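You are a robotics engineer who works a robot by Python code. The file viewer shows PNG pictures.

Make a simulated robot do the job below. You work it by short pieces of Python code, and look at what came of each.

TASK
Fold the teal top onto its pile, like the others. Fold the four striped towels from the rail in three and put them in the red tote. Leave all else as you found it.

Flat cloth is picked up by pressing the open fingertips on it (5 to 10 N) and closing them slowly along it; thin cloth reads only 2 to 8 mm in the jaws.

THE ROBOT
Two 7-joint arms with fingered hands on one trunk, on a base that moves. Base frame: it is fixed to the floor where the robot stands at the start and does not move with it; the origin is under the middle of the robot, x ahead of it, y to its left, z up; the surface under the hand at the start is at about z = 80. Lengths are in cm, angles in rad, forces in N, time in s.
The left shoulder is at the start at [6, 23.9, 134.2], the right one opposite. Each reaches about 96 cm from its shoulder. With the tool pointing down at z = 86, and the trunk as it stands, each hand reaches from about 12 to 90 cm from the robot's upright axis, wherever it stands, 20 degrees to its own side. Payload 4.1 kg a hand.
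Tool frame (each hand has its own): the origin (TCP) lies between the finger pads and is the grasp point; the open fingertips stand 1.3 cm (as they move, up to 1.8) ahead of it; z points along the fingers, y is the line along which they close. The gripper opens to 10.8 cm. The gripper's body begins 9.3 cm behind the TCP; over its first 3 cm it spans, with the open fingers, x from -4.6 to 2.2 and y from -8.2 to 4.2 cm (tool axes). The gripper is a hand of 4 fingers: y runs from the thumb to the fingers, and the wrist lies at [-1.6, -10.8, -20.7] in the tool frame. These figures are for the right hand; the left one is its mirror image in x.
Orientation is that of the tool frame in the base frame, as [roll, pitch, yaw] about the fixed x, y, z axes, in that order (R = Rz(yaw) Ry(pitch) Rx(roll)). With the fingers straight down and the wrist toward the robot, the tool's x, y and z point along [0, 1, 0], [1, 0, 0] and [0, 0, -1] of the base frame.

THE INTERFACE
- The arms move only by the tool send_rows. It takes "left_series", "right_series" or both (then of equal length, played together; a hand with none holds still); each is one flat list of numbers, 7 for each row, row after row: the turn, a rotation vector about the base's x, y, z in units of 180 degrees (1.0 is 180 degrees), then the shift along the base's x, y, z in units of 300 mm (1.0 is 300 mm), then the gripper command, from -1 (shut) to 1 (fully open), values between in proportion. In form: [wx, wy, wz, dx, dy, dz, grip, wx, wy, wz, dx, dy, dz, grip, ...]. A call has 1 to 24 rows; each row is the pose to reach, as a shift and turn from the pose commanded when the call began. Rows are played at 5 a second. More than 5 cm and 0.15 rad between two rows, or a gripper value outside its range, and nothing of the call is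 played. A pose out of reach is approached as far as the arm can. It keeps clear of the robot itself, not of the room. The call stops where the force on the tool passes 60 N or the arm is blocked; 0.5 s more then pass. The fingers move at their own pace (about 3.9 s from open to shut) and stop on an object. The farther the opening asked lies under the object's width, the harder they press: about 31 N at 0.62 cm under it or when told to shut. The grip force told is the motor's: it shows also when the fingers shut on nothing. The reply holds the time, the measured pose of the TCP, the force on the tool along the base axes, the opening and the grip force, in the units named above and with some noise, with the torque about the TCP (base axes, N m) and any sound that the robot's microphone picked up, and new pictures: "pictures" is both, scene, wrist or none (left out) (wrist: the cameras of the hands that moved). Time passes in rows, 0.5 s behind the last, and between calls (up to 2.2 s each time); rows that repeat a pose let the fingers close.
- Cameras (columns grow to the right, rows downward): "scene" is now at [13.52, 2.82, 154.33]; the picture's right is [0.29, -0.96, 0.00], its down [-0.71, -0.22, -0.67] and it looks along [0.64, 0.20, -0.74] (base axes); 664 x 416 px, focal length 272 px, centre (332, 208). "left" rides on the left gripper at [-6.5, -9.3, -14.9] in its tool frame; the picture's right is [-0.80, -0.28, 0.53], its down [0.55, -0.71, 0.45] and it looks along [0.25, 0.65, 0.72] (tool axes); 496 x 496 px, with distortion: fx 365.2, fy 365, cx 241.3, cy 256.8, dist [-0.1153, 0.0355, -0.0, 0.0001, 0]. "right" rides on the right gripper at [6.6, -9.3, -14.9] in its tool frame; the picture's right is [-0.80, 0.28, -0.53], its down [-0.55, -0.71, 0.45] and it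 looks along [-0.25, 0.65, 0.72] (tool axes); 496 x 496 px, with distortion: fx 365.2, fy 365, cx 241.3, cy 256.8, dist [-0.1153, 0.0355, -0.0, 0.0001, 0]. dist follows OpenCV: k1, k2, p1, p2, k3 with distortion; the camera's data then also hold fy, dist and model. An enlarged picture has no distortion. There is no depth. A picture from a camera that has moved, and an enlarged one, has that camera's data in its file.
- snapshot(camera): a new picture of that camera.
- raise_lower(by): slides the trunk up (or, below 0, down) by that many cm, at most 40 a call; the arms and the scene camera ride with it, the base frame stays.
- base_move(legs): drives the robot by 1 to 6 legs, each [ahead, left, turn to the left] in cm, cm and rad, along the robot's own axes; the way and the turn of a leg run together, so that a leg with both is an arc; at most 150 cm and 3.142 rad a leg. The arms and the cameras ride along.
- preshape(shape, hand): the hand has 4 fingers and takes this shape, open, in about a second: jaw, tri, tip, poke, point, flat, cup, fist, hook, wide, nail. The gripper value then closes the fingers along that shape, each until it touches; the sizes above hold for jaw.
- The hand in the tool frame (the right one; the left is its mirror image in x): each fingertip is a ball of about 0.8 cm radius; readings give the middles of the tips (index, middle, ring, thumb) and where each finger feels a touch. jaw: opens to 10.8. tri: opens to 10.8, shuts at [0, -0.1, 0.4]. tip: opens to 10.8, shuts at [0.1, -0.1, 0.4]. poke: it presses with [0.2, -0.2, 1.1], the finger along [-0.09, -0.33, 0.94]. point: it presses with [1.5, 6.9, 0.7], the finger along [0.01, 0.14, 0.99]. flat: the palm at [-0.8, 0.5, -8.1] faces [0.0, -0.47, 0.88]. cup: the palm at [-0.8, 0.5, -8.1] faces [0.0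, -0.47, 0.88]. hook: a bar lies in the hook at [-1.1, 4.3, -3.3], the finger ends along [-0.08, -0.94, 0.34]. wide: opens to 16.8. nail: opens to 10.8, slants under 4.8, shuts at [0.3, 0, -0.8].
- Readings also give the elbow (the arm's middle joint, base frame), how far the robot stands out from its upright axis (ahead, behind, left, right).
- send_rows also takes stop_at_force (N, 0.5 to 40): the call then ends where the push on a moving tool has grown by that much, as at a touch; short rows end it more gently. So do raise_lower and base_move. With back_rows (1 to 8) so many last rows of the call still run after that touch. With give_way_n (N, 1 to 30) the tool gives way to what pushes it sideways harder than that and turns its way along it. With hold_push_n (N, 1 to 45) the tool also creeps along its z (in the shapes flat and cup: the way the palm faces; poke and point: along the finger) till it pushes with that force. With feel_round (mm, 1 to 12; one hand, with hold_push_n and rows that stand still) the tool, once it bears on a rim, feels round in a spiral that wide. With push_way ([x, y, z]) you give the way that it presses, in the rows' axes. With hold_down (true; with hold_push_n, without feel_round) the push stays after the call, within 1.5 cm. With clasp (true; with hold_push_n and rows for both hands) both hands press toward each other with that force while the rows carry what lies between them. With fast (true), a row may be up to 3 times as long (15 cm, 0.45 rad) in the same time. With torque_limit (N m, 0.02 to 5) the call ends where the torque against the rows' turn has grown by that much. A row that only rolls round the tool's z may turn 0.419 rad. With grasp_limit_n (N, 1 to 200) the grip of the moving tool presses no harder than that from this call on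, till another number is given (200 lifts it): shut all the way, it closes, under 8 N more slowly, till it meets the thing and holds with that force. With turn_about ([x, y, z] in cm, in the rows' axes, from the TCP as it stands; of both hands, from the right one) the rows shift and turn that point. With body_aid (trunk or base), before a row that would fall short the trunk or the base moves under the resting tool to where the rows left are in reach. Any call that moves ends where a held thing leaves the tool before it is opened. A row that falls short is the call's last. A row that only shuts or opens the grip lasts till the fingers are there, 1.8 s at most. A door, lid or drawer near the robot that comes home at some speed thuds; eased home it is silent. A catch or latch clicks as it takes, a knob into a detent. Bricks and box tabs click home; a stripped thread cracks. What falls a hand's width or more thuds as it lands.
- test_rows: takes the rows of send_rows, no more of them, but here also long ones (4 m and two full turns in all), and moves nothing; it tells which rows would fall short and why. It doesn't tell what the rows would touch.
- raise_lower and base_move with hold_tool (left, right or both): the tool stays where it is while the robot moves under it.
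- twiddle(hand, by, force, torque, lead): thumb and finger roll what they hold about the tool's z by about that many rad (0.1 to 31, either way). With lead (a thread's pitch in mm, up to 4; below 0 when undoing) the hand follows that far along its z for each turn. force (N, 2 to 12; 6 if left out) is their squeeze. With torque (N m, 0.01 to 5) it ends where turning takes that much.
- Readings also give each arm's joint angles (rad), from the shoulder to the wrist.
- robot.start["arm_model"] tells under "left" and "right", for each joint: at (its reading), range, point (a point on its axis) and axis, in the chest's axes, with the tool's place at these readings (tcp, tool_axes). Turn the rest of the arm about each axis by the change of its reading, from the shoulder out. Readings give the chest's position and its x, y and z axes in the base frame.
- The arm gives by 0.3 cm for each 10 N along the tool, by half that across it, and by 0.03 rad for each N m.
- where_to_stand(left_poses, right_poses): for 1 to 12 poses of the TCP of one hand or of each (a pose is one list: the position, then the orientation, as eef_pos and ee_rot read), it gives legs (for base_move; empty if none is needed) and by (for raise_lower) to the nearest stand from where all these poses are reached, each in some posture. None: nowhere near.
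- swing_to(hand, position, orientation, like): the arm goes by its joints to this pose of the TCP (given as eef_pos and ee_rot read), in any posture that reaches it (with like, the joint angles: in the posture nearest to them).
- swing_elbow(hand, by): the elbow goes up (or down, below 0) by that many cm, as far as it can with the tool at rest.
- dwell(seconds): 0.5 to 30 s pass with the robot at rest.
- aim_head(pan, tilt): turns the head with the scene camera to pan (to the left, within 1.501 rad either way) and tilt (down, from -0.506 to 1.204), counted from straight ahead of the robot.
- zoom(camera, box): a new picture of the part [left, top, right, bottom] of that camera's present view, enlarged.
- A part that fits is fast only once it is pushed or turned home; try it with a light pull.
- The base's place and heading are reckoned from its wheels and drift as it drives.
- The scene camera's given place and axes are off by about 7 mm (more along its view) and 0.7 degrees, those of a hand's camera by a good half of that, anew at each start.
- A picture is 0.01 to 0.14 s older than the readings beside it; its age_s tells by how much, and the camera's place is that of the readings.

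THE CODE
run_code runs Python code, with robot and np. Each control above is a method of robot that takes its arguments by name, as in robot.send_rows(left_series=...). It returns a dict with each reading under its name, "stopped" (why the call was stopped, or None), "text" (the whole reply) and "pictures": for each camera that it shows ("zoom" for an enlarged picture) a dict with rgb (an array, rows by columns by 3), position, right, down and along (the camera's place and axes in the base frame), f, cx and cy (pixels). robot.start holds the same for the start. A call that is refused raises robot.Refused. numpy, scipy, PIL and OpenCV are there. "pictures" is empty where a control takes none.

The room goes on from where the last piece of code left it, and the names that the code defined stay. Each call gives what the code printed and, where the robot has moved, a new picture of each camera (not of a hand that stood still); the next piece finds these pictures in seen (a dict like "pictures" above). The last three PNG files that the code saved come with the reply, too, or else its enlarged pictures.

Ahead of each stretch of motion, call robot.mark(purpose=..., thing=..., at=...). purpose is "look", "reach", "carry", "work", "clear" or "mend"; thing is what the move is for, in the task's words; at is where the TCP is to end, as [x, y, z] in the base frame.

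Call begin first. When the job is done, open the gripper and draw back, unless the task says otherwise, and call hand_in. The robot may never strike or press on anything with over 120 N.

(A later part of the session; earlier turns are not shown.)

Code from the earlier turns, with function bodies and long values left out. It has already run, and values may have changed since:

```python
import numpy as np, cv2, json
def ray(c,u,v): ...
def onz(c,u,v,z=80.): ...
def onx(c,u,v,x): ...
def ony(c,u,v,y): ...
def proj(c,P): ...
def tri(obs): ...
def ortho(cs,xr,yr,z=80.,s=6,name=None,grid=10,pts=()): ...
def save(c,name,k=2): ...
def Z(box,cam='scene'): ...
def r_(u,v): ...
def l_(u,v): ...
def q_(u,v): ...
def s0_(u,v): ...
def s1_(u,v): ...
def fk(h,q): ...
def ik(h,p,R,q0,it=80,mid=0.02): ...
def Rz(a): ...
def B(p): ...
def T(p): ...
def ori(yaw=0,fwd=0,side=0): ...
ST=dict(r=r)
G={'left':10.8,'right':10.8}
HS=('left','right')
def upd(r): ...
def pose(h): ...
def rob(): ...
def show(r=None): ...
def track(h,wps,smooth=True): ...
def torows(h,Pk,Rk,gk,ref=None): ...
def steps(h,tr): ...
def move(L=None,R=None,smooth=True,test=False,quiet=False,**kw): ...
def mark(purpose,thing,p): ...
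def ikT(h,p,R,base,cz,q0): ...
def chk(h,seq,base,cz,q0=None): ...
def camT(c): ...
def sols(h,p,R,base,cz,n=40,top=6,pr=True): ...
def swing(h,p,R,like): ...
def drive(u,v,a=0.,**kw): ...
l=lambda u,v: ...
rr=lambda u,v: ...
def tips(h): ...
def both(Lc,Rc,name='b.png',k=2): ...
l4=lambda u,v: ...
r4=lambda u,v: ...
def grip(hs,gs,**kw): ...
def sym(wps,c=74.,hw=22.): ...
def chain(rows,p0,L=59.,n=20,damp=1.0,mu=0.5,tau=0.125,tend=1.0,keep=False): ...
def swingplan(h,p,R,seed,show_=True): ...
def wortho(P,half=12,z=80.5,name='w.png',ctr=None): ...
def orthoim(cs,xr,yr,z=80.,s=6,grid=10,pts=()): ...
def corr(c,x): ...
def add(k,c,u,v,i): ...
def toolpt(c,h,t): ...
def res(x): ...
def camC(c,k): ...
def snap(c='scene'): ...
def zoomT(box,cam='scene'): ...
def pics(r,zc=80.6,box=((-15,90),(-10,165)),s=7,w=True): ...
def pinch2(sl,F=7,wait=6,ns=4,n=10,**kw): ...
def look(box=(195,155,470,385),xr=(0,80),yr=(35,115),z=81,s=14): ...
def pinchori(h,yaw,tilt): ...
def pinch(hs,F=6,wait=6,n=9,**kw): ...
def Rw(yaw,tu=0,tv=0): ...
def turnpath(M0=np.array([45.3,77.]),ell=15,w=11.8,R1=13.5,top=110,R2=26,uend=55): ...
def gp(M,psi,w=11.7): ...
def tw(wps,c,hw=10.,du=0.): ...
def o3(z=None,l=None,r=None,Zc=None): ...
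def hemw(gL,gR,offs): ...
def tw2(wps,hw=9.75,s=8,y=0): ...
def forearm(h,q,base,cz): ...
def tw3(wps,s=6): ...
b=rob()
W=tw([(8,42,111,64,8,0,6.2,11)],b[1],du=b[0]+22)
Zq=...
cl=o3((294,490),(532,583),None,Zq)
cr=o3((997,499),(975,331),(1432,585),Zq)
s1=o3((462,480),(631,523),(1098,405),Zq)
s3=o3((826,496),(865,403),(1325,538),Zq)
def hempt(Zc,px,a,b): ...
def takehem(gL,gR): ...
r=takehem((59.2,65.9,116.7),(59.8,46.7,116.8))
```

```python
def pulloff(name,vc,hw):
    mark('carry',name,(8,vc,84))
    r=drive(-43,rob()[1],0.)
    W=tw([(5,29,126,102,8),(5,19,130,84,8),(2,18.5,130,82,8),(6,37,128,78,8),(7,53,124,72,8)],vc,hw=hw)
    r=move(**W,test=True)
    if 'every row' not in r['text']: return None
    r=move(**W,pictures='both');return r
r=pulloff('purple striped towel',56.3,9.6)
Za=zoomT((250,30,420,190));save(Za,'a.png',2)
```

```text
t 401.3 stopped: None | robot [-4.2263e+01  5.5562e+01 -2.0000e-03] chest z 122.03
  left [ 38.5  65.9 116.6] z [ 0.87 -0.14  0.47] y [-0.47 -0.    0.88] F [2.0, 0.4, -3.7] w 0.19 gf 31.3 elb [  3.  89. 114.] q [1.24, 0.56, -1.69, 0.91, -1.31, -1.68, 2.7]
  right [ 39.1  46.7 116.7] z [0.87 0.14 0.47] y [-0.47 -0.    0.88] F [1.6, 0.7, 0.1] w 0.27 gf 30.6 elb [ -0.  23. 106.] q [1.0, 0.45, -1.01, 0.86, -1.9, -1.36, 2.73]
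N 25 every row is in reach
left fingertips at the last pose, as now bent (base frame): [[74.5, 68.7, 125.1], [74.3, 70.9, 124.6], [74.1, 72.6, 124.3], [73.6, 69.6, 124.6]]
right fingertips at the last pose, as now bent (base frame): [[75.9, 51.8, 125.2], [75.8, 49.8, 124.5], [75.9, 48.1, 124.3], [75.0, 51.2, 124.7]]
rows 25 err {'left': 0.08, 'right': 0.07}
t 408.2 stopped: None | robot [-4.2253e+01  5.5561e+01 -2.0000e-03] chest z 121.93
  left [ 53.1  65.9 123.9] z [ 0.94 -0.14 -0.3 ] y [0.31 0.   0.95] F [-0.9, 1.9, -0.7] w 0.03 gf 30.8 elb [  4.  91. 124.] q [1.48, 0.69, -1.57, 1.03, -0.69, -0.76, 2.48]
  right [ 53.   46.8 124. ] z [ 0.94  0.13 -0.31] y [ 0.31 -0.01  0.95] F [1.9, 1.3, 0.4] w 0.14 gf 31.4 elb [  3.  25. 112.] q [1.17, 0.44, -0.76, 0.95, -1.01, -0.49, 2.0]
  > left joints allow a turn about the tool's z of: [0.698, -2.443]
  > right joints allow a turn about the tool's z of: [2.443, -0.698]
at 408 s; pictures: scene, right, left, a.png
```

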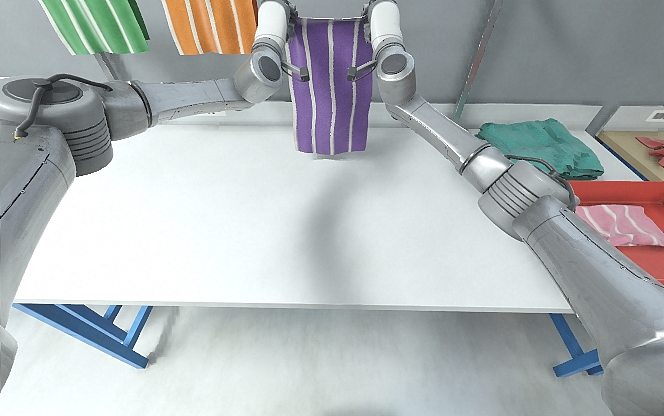

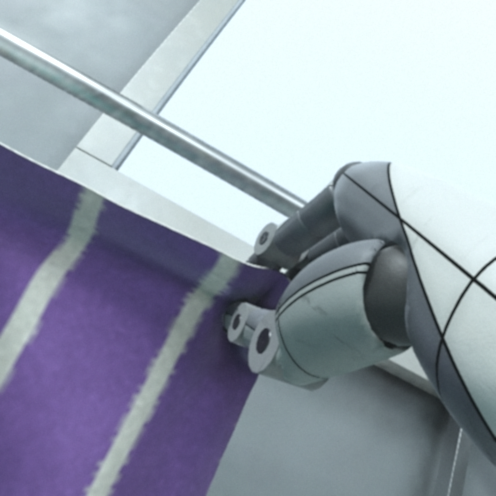

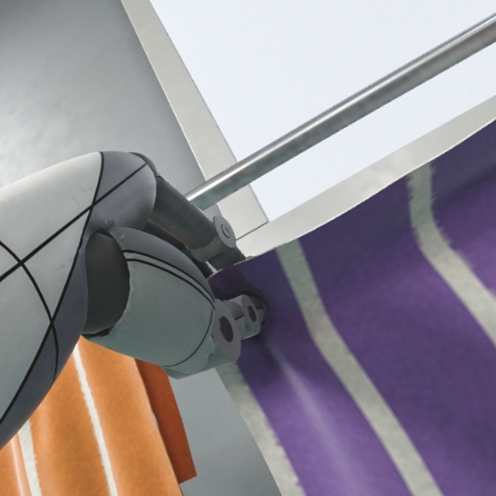

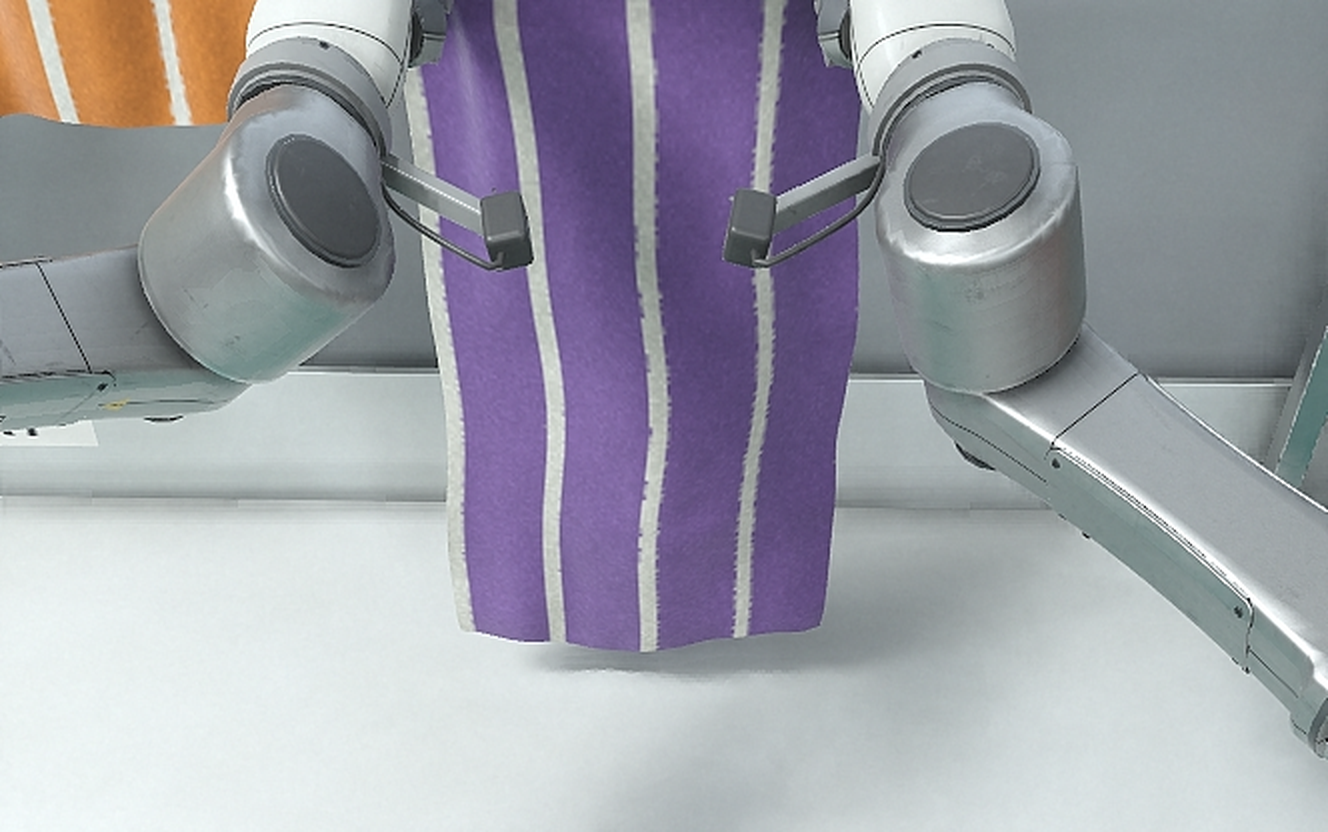

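```python
def layflat(name,vc,hw,uend):
    mark('work',name,(8.5,vc,83.6))
    W=tw2([(3,47,vc,120.6,66,None),(2,40,vc,117,60,None),(5,26,vc,105,45,None),(4,15,vc,93,30,None),(4,8.5,vc,83.8,18,None),
           (5,6.8,vc,83.4,18,2.6),(3,3.5,vc,83.8,16,3.6),(3,6,vc,90,12,4.6),(6,uend,vc,89,6,6.0,0,hw,2)],hw=hw)
    r=move(**W,test=True)
    if 'every row' not in r['text']: return None
    return move(**W,pictures='both')
r=layflat('purple striped towel',56.3,9.6,31)
if r:
    P=pics(r,box=None);Lc,Rc=P['left'],P['right']
    Za=look((240,140,420,315),xr=(-5,60),yr=(35,78),z=80.4,s=16)
```

```text
N 40 every row is in reach
left fingertips at the last pose, as now bent (base frame): [[53.3, 67.1, 88.6], [52.5, 69.2, 88.7], [51.9, 70.9, 88.8], [52.5, 67.8, 89.2]]
right fingertips at the last pose, as now bent (base frame): [[54.7, 50.1, 88.6], [54.1, 47.9, 88.7], [53.9, 46.3, 88.9], [53.9, 49.4, 89.2]]
rows 40 err {'left': 0.21, 'right': 0.13}
t 419.1 stopped: None | robot [-4.2253e+01  5.5561e+01 -2.0000e-03] chest z 122.02
  left [31.1 65.9 88.8] z [ 0.1  -0.04 -0.99] y [ 0.99 -0.    0.1 ] F [3.1, 0.1, 0.0] w 5.92 gf 0.0 elb [  1.  96. 120.] q [1.33, 0.79, -1.7, 1.74, 0.54, -0.99, 1.74]
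  right [31.1 46.7 88.9] z [ 0.1   0.03 -0.99] y [0.99 0.   0.1 ] F [1.1, -1.0, -0.5] w 5.88 gf 0.1 elb [ -4.  19. 102.] q [0.85, 0.52, -0.94, 1.67, 0.34, -1.34, 1.14]
  > left joints allow a turn about the tool's z of: [2.269, -0.873]
  > right joints allow a turn about the tool's z of: [0.698, -2.443]
at 419 s; pictures: scene, right, left, b.png, a.png, o.png
```

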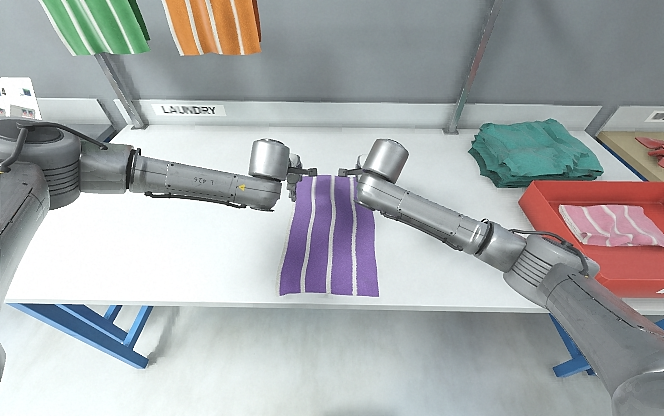

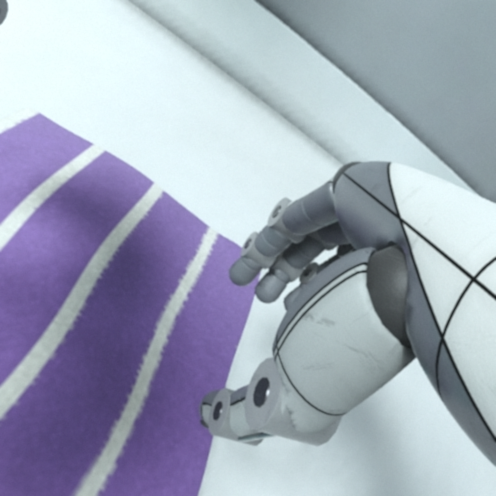

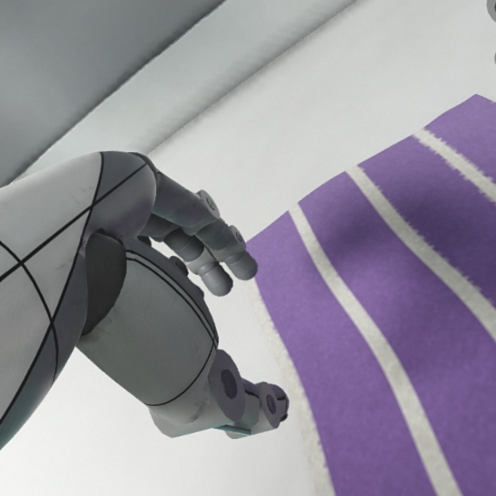

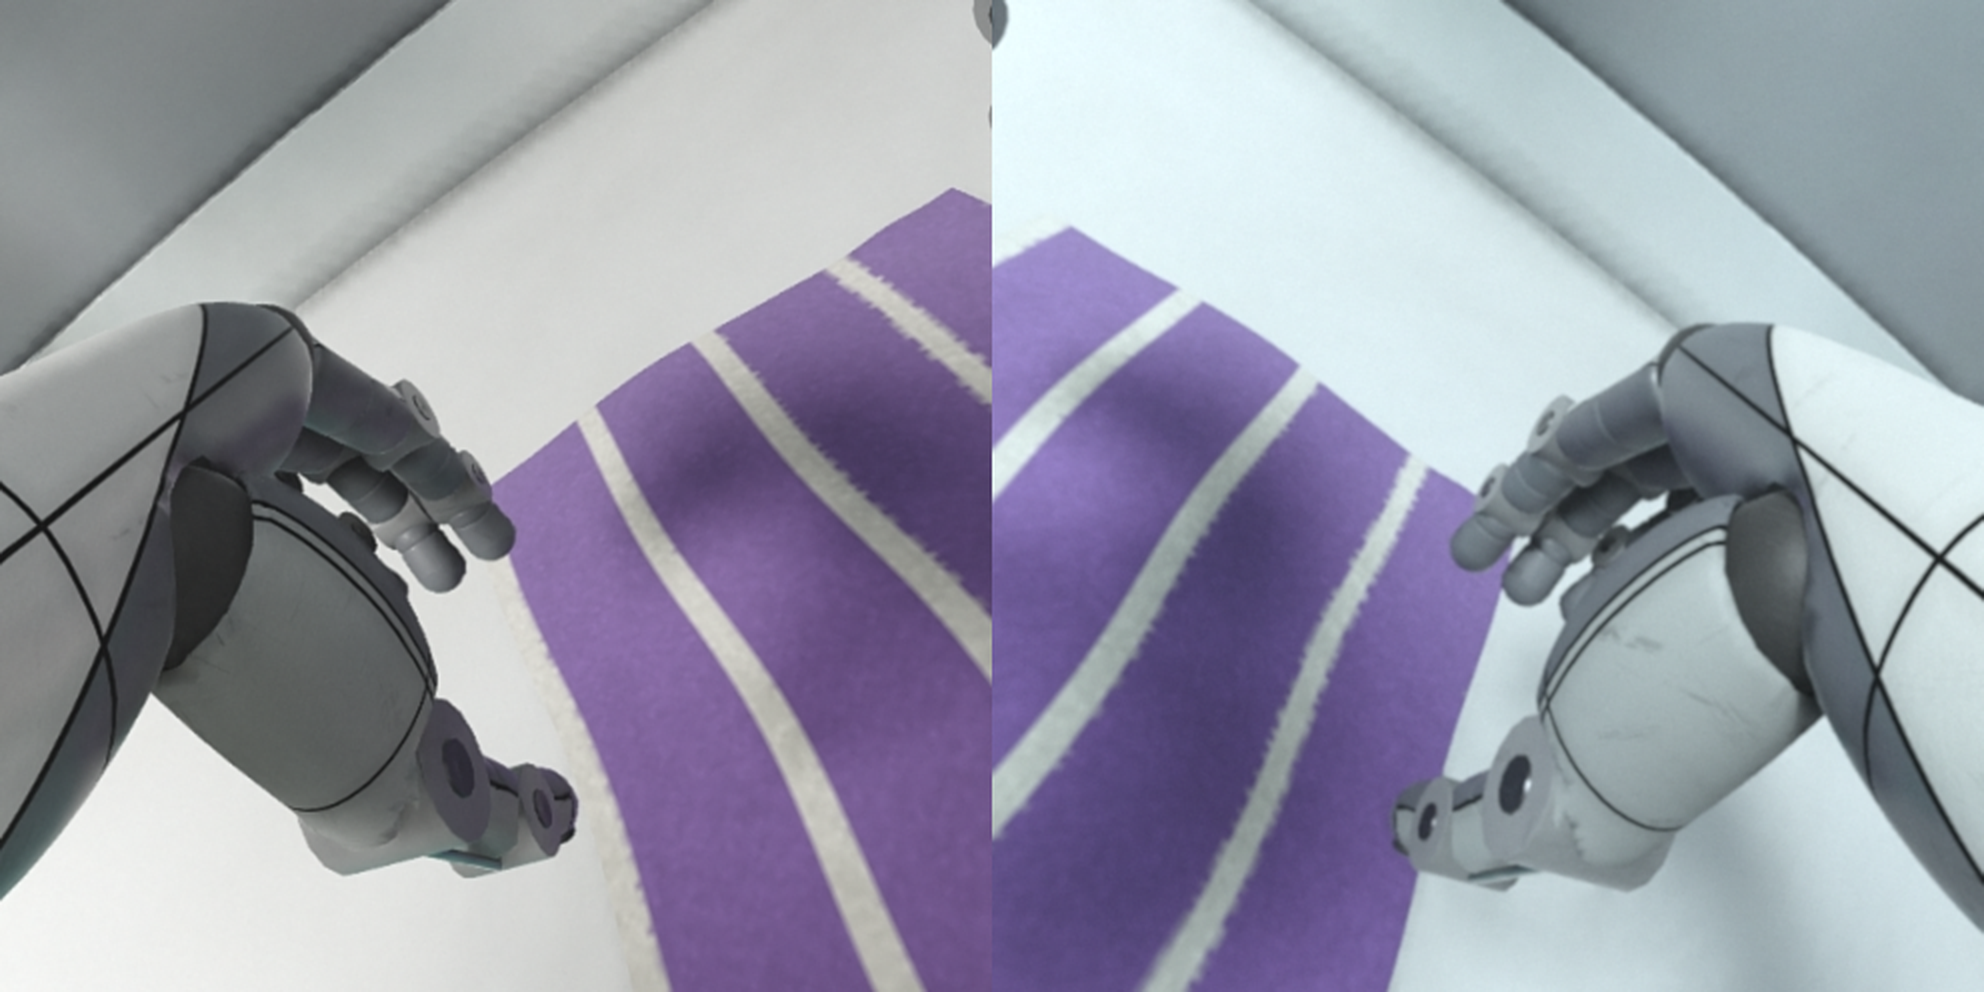

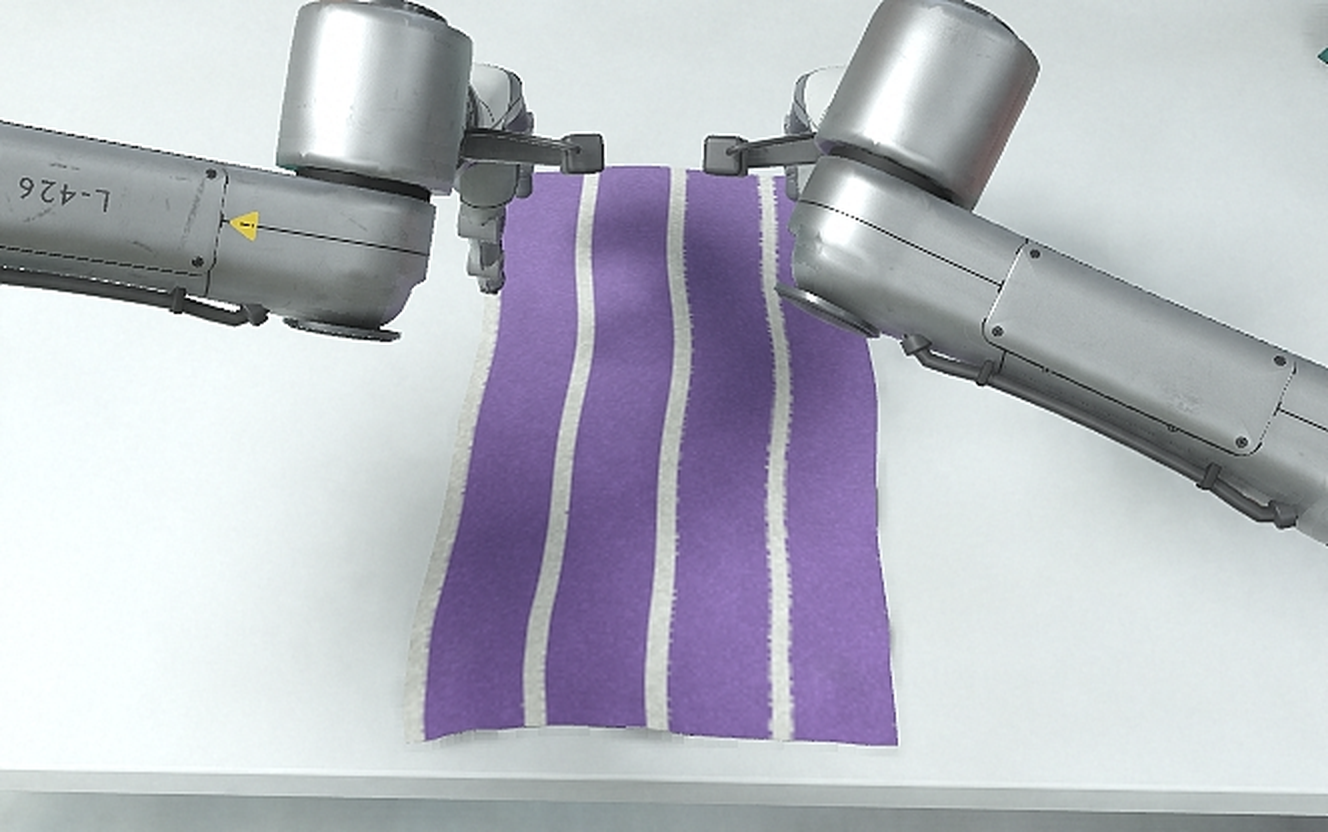

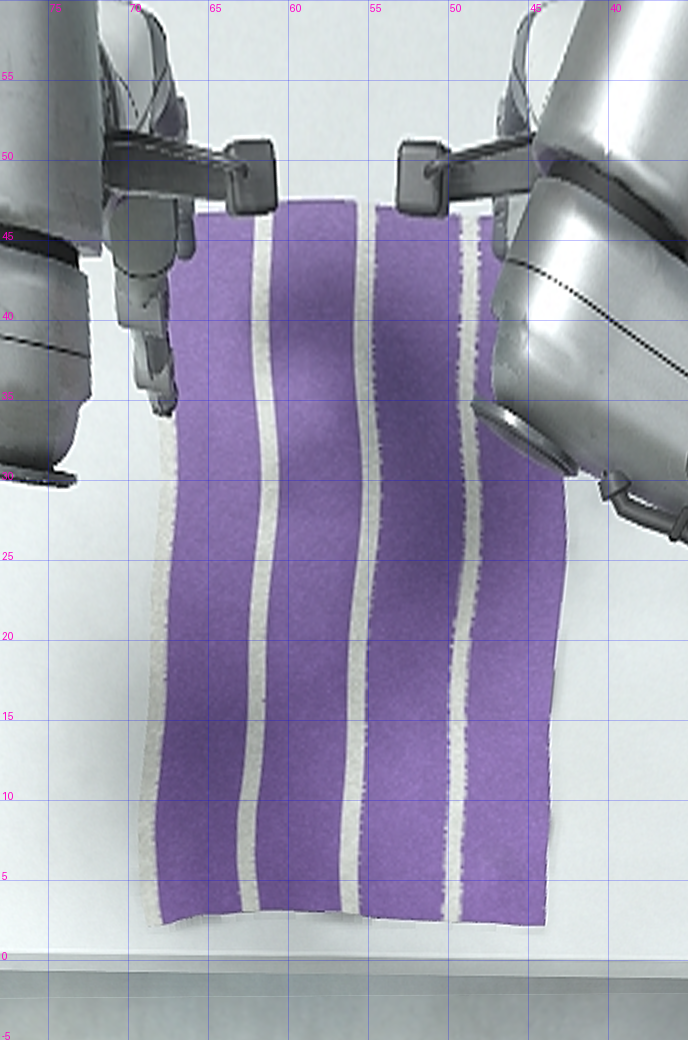

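```python
def pinchline(name,u,vc,hw=9.5,sk=0,g=6.2):
    mark('reach',name,(u,vc,81.3))
    r=move(**tw2([(4,u,vc,82.6,3,g,sk,hw,0)]),pictures='none')
    r=pinch(HS,F=7.5,wait=5,n=12,pictures='both');print([tips(h).round(1).tolist() for h in HS]);return r
r=pinchline('purple striped towel',32.4,55.35)
P=pics(r,box=None);Lc,Rc=P['left'],P['right']
Za=look((240,140,420,315),xr=(-5,60),yr=(35,78),z=80.4,s=16)
```

```text
rows 4 err {'left': 0.06, 'right': 0.05}
t 420.3 stopped: None | robot [-4.2253e+01  5.5561e+01 -2.0000e-03] chest z 121.97
  left [32.4 64.8 82.7] z [ 0.06  0.   -1.  ] y [1.   0.   0.06] F [0.5, 1.7, -1.1] w 6.15 gf 0.0 elb [  2.  92. 116.] q [1.29, 0.67, -1.74, 1.56, 0.56, -0.94, 1.71]
  right [32.4 45.8 82.6] z [ 0.06  0.   -1.  ] y [ 1.   -0.    0.06] F [1.0, -1.6, 0.0] w 6.19 gf 0.1 elb [ -4.  21. 100.] q [0.83, 0.47, -0.98, 1.5, 0.32, -1.23, 1.11]
  > left joints allow a turn about the tool's z of: [1.745, -0.698]
  > right joints allow a turn about the tool's z of: [0.524, -1.92]
t 426.9 stopped: stopped in row 12 (left hand): the held thing left the tool; the commanded pose is now the measured one | robot [-4.2243e+01  5.5560e+01 -2.0000e-03] chest z 121.97
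  left [32.5 64.7 81.4] z [ 0.05 -0.   -1.  ] y [1.   0.   0.05] F [1.5, 1.0, 4.8] w 2.57 gf 0.1 elb [  2.  92. 115.] q [1.26, 0.65, -1.73, 1.53, 0.54, -0.93, 1.7]
  right [32.4 45.8 81.1] z [ 0.06  0.   -1.  ] y [ 1.   -0.    0.06] F [0.8, -0.5, 3.1] w 1.56 gf 7.1 elb [ -5.  21. 100.] q [0.81, 0.46, -0.98, 1.46, 0.3, -1.2, 1.11]
  > left_mean force: [1.63, 1.11, 5.61]
  > left_touch: [-, -, -, [-0.2, -2.53, 1.39]]
  > right_mean force: [0.85, -1.05, 5.6]
  > left joints allow a turn about the tool's z of: [1.745, -0.698]
  > right joints allow a turn about the tool's z of: [0.524, -1.92]
  > stopped in row 12 (left hand): the held thing left the tool; the commanded pose is now the measured one
[[[34.5, 63.8, 81.1], [34.4, 65.7, 81.1], [34.5, 67.6, 81.5], [30.2, 64.8, 81.0]], [[33.6, 46.6, 80.9], [33.9, 44.8, 80.9], [33.6, 43.0, 81.2], [31.8, 46.0, 81.0]]]
at 427 s; pictures: scene, right, left, b.png, a.png, o.png
```

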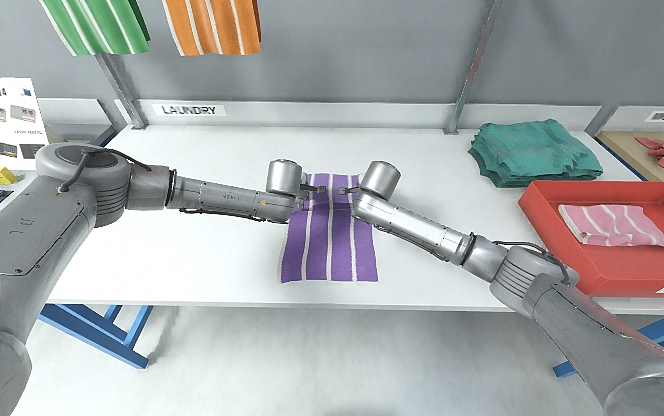

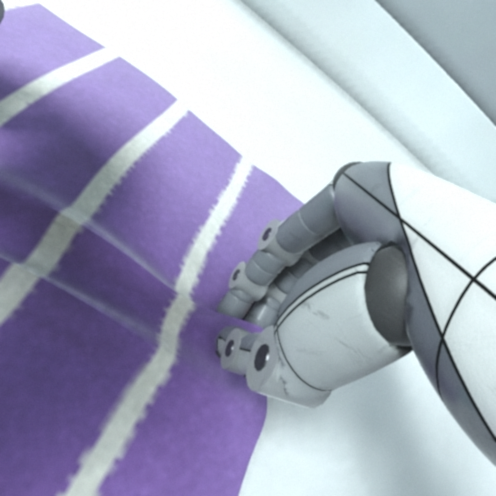

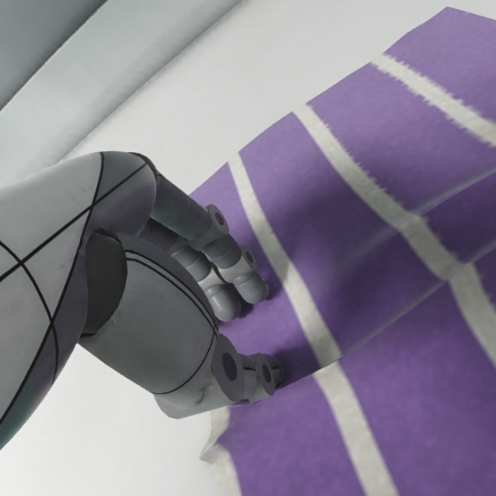

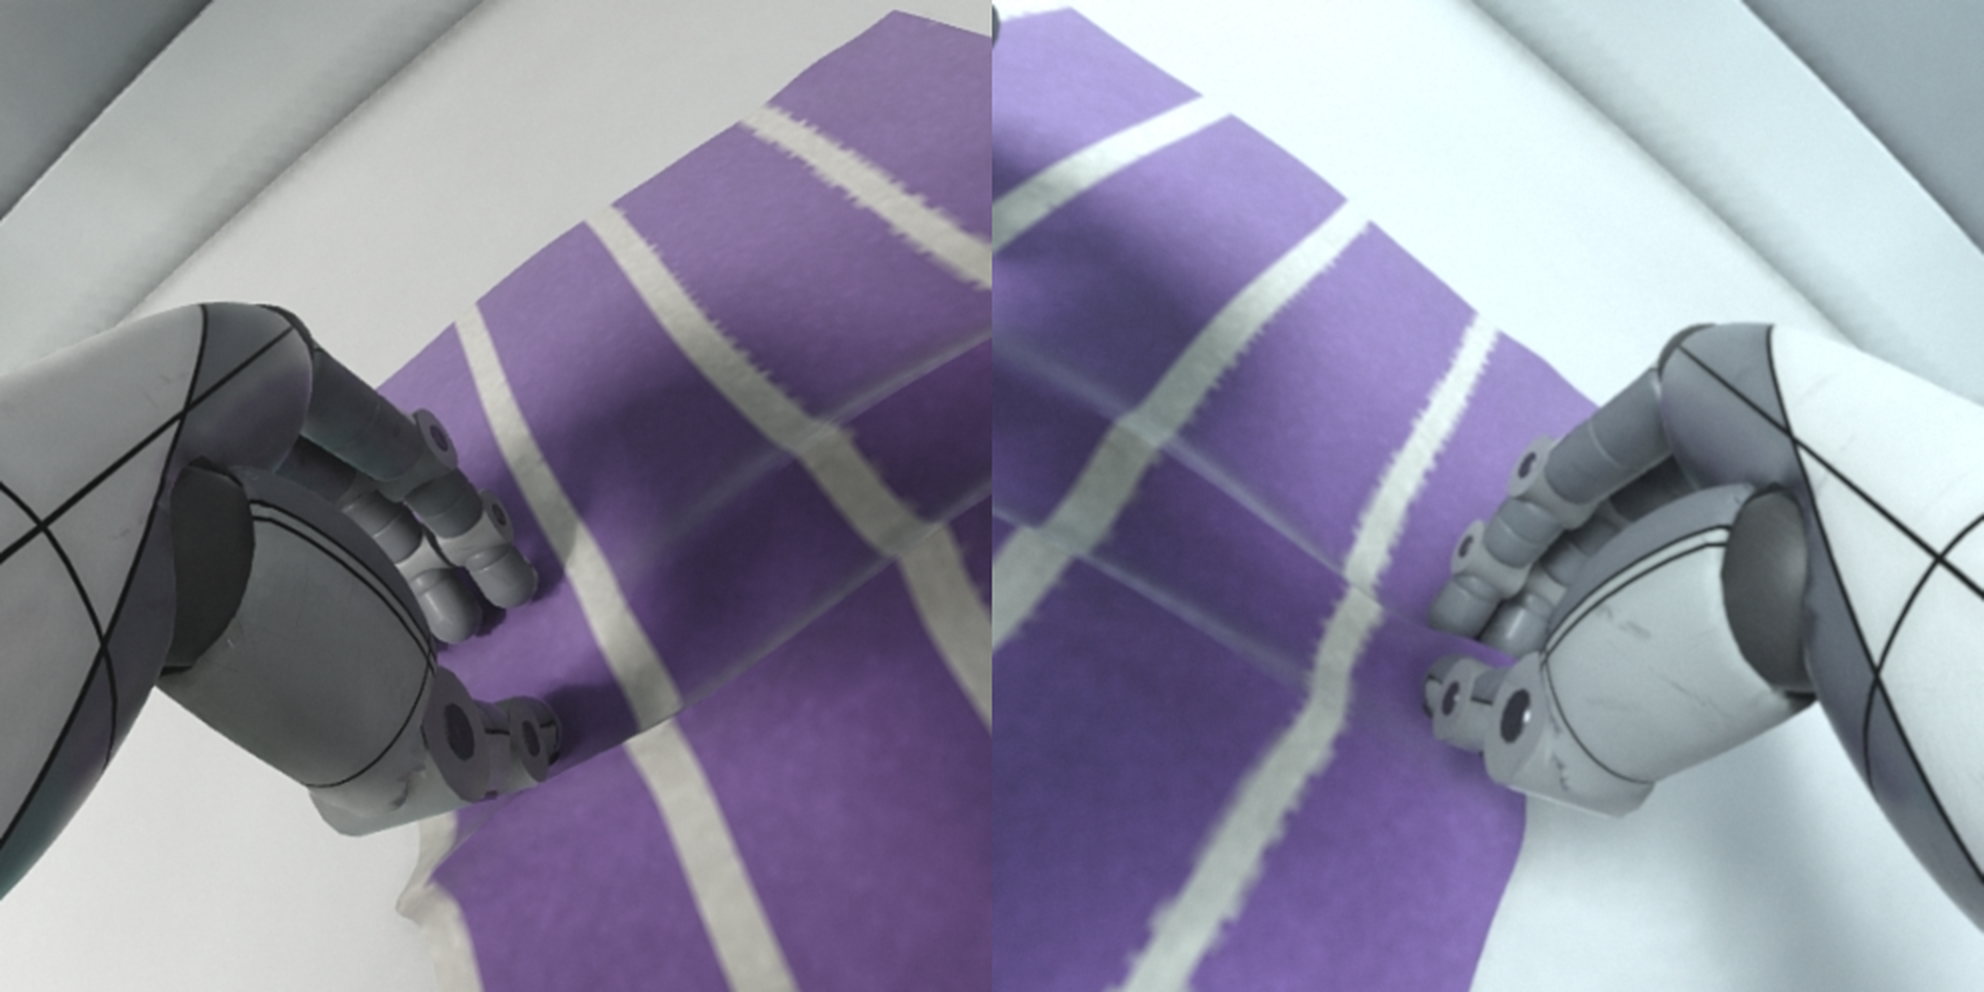

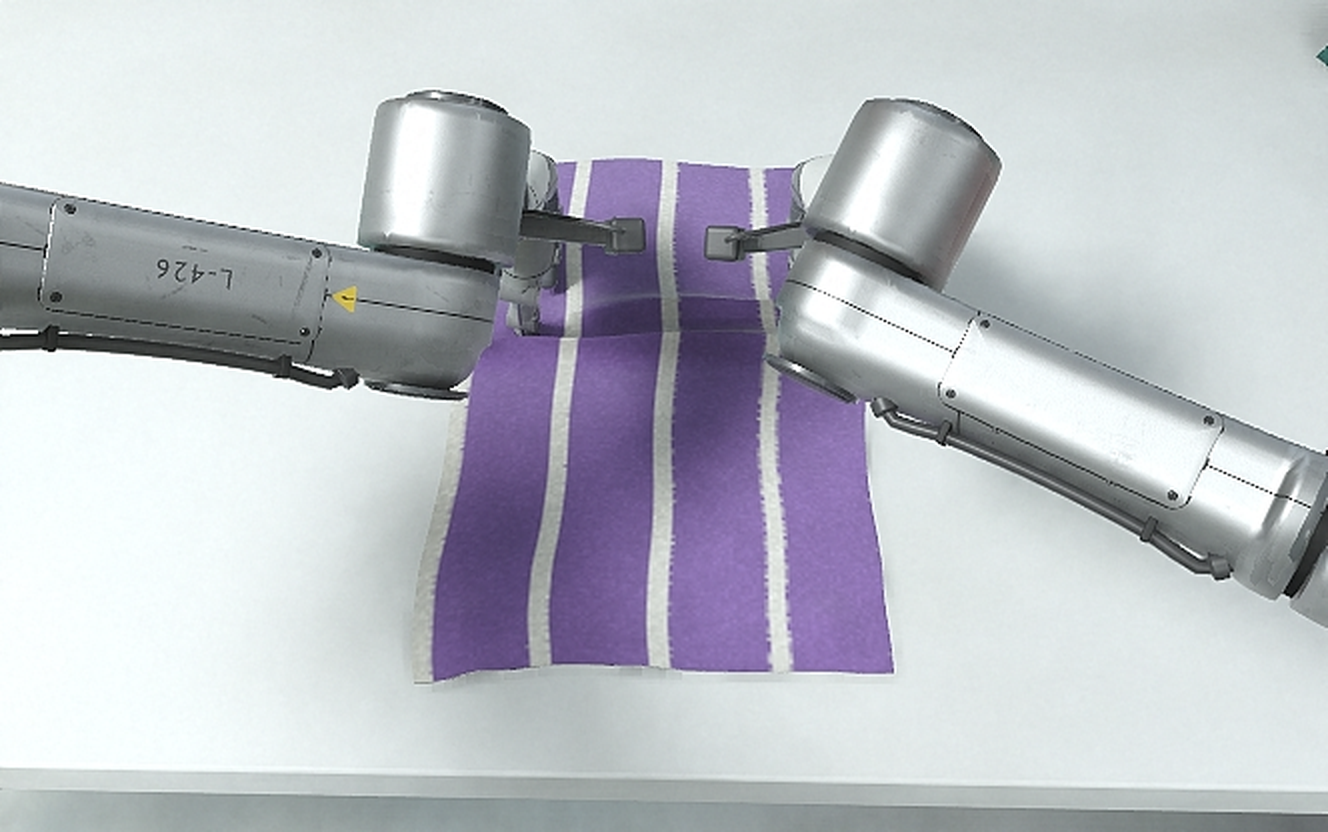

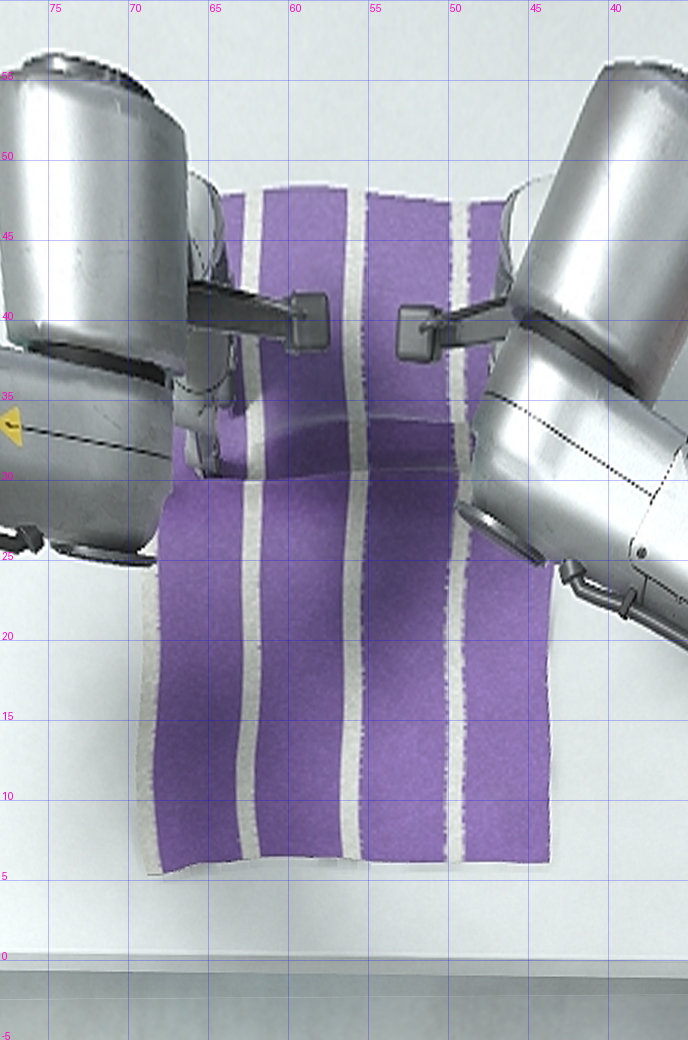

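```python
G['left']=2.6;G['right']=1.8
mark('mend','purple striped towel',(20.3,56.1,81.3))
W=tw2([(3,32,55.4,85,3,3.2),(6,22,56.0,86,1,6.0),(3,20.4,56.15,82.5,0.6,6.4)],hw=9.5,s=0)
r=move(**W,pictures='both');print([tips(h).round(2).tolist() for h in HS])
P=pics(r,box=None);Lc,Rc=P['left'],P['right']
Za=look((240,140,420,315),xr=(-5,60),yr=(35,78),z=80.4,s=16)
```

```text
rows 12 err {'left': 0.28, 'right': 0.14}
t 430.6 stopped: None | robot [-4.2253e+01  5.5561e+01 -2.0000e-03] chest z 121.97
  left [20.3 65.7 82.3] z [ 0.01 -0.   -1.  ] y [1.   0.   0.01] F [2.2, 1.7, 0.1] w 6.51 gf 0.0 elb [ -0.  98. 116.] q [1.21, 0.8, -1.74, 1.96, 0.43, -1.17, 1.85]
  right [20.4 46.7 82.4] z [ 0.02  0.   -1.  ] y [ 1.   -0.    0.02] F [0.1, 0.0, -1.0] w 6.15 gf 0.0 elb [-9. 17. 97.] q [0.66, 0.53, -1.0, 1.89, 0.22, -1.48, 1.21]
  > left joints allow a turn about the tool's z of: [6.283, -0.873]
  > right joints allow a turn about the tool's z of: [0.524, -4.189]
[[[24.19, 64.78, 81.88], [24.3, 66.72, 81.89], [24.23, 68.49, 82.28], [16.23, 66.05, 81.87]], [[24.26, 47.54, 82.09], [24.39, 45.71, 82.06], [24.35, 43.86, 82.49], [16.54, 46.31, 81.98]]]
at 431 s; pictures: scene, right, left, b.png, a.png, o.png
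```

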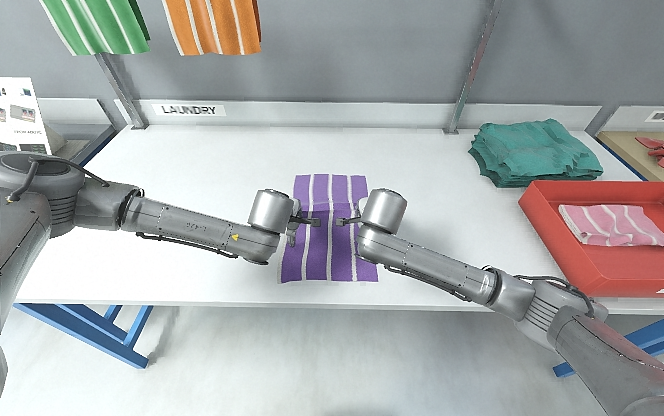

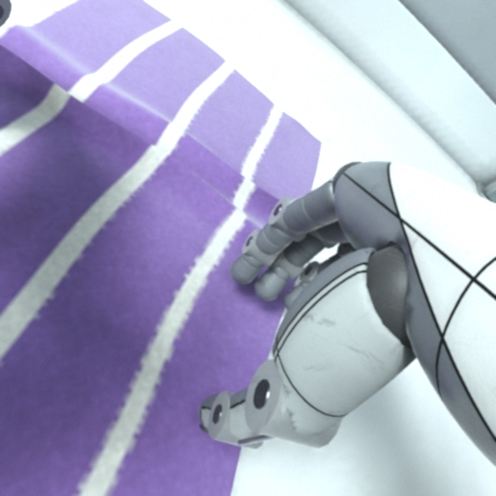

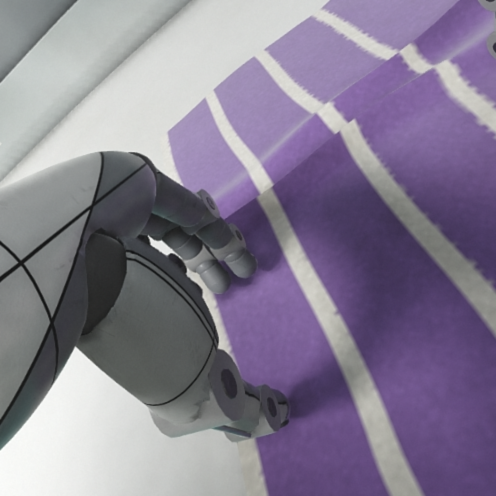

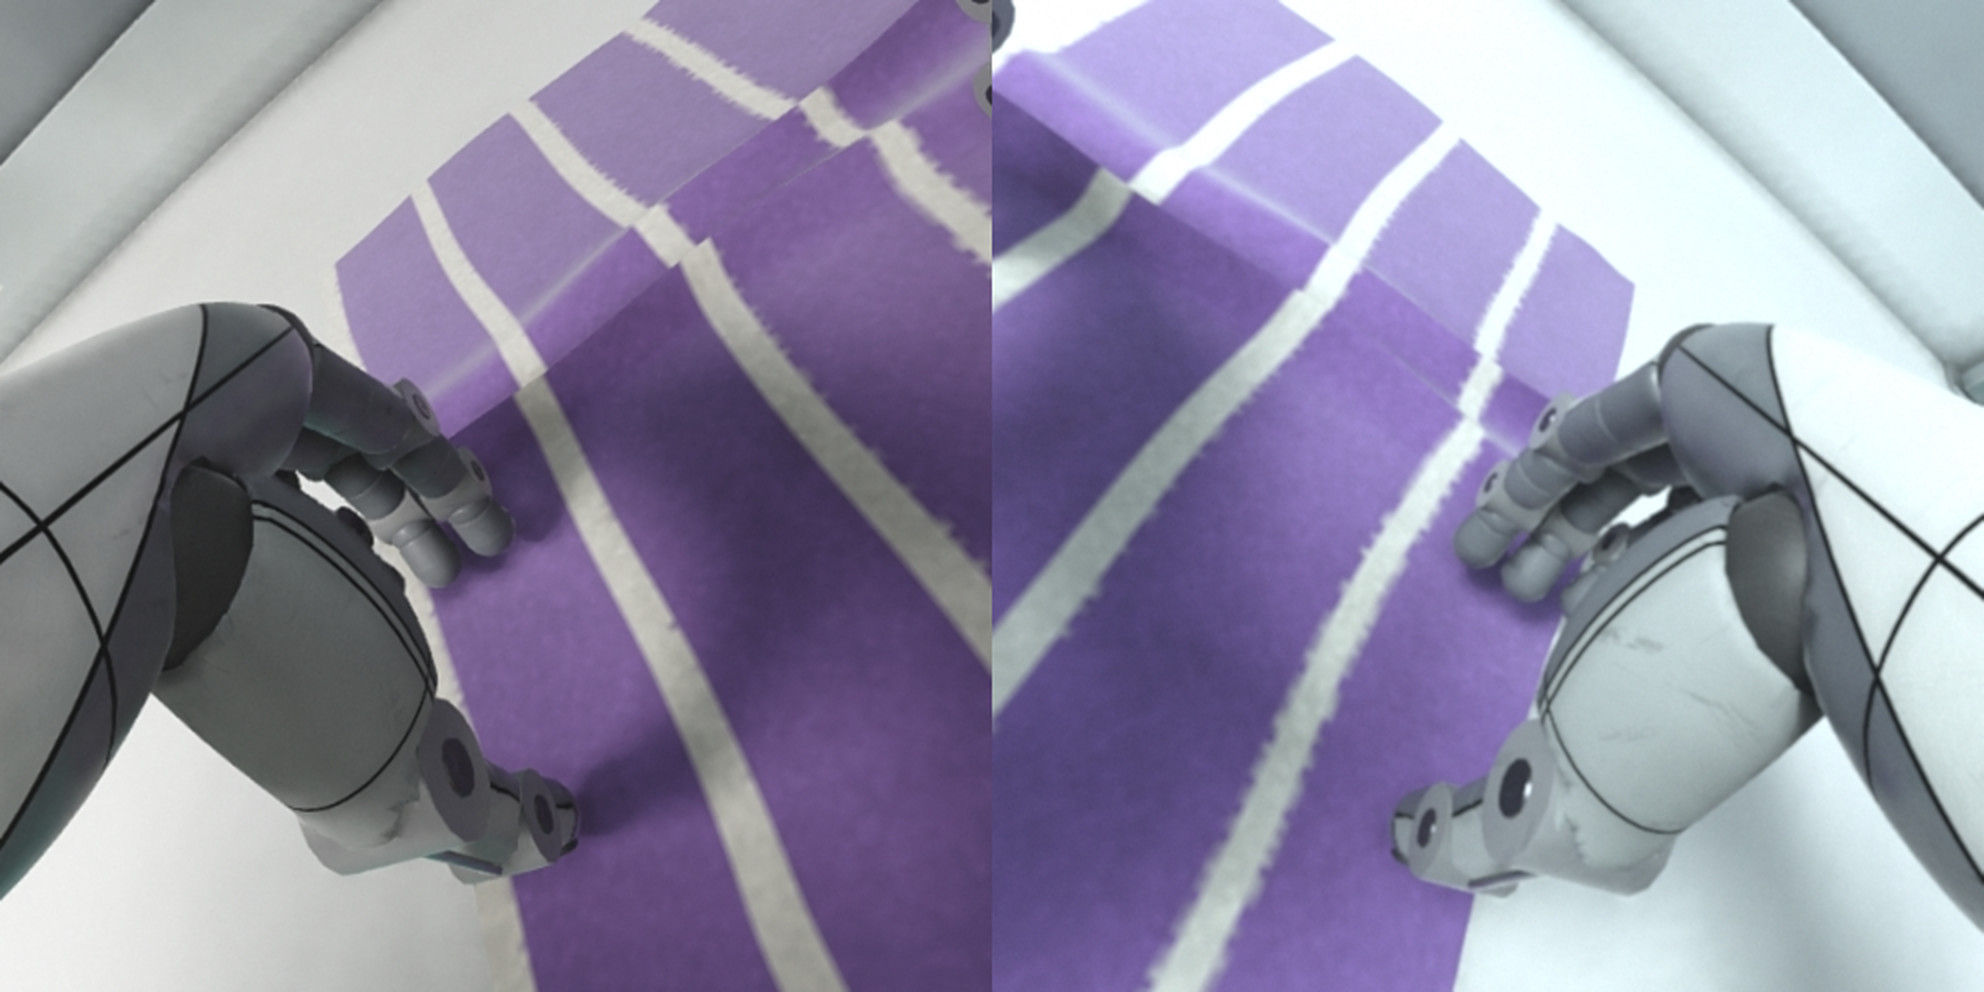

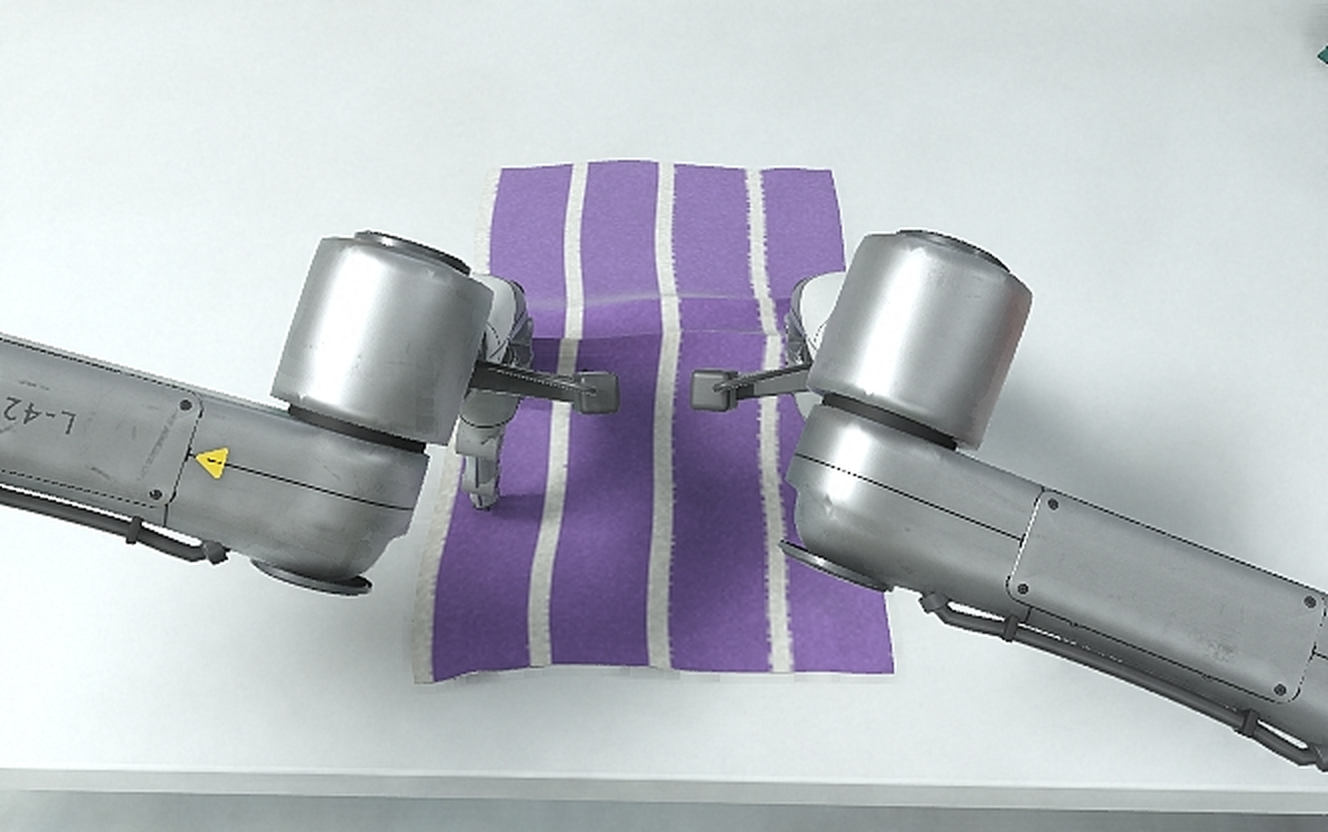

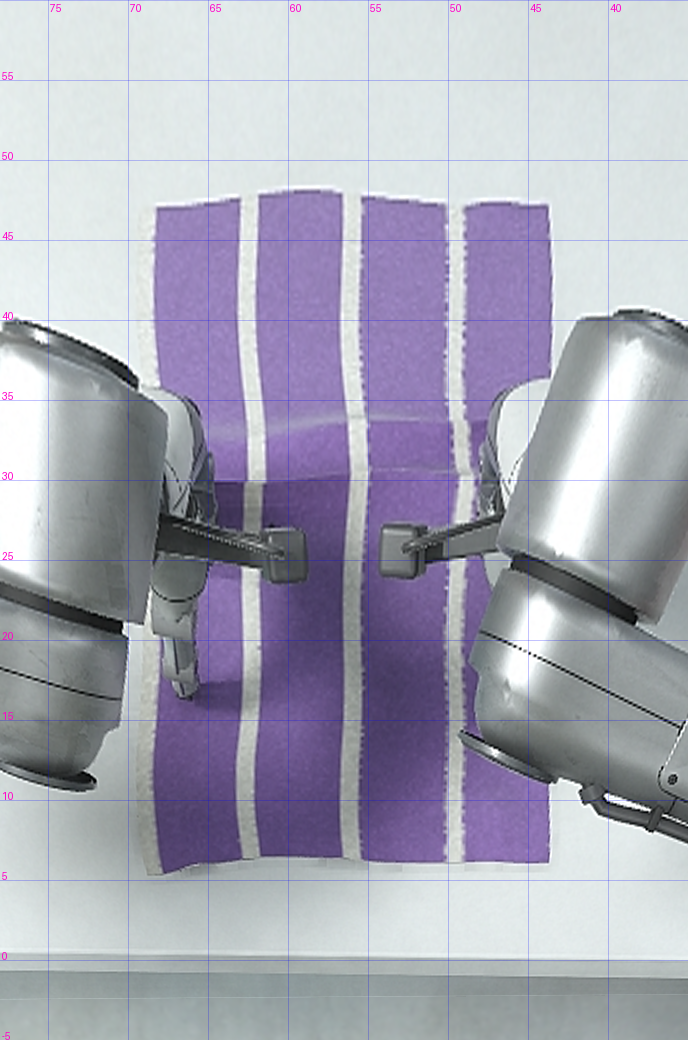

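```python
r=pinch(HS,F=9,wait=5,n=14,pictures='both');print([tips(h).round(1).tolist() for h in HS])
P=pics(r,box=None);Lc,Rc=P['left'],P['right']
Za=look((240,140,420,315),xr=(-5,60),yr=(35,78),z=80.4,s=16)
```

```text
t 432.9 stopped: stopped in row 7 (left hand): the held thing left the tool; the commanded pose is now the measured one | robot [-4.2253e+01  5.5561e+01 -2.0000e-03] chest z 121.97
  left [20.4 65.7 81.3] z [ 0.01 -0.   -1.  ] y [1.   0.   0.01] F [0.8, -1.3, 3.7] w 5.7 gf 0.1 elb [ -0.  97. 115.] q [1.19, 0.79, -1.74, 1.93, 0.41, -1.16, 1.85]
  right [20.5 46.7 81.3] z [ 0.01  0.   -1.  ] y [ 1.   -0.    0.01] F [1.7, -0.4, 4.9] w 5.27 gf 0.0 elb [-10.  17.  96.] q [0.65, 0.52, -1.0, 1.86, 0.21, -1.45, 1.21]
  > left_mean force: [1.07, 1.65, 4.47]
  > right_mean force: [0.9, -0.62, 4.59]
  > left joints allow a turn about the tool's z of: [6.283, -0.873]
  > right joints allow a turn about the tool's z of: [0.524, -4.189]
  > stopped in row 7 (left hand): the held thing left the tool; the commanded pose is now the measured one
[[[25.0, 64.8, 81.0], [24.1, 66.7, 80.9], [24.1, 68.5, 81.4], [17.0, 66.0, 80.9]], [[24.4, 47.6, 81.0], [24.1, 45.8, 80.9], [24.1, 44.0, 81.4], [17.3, 46.5, 80.9]]]
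at 433 s; pictures: scene, right, left, b.png, a.png, o.png
```

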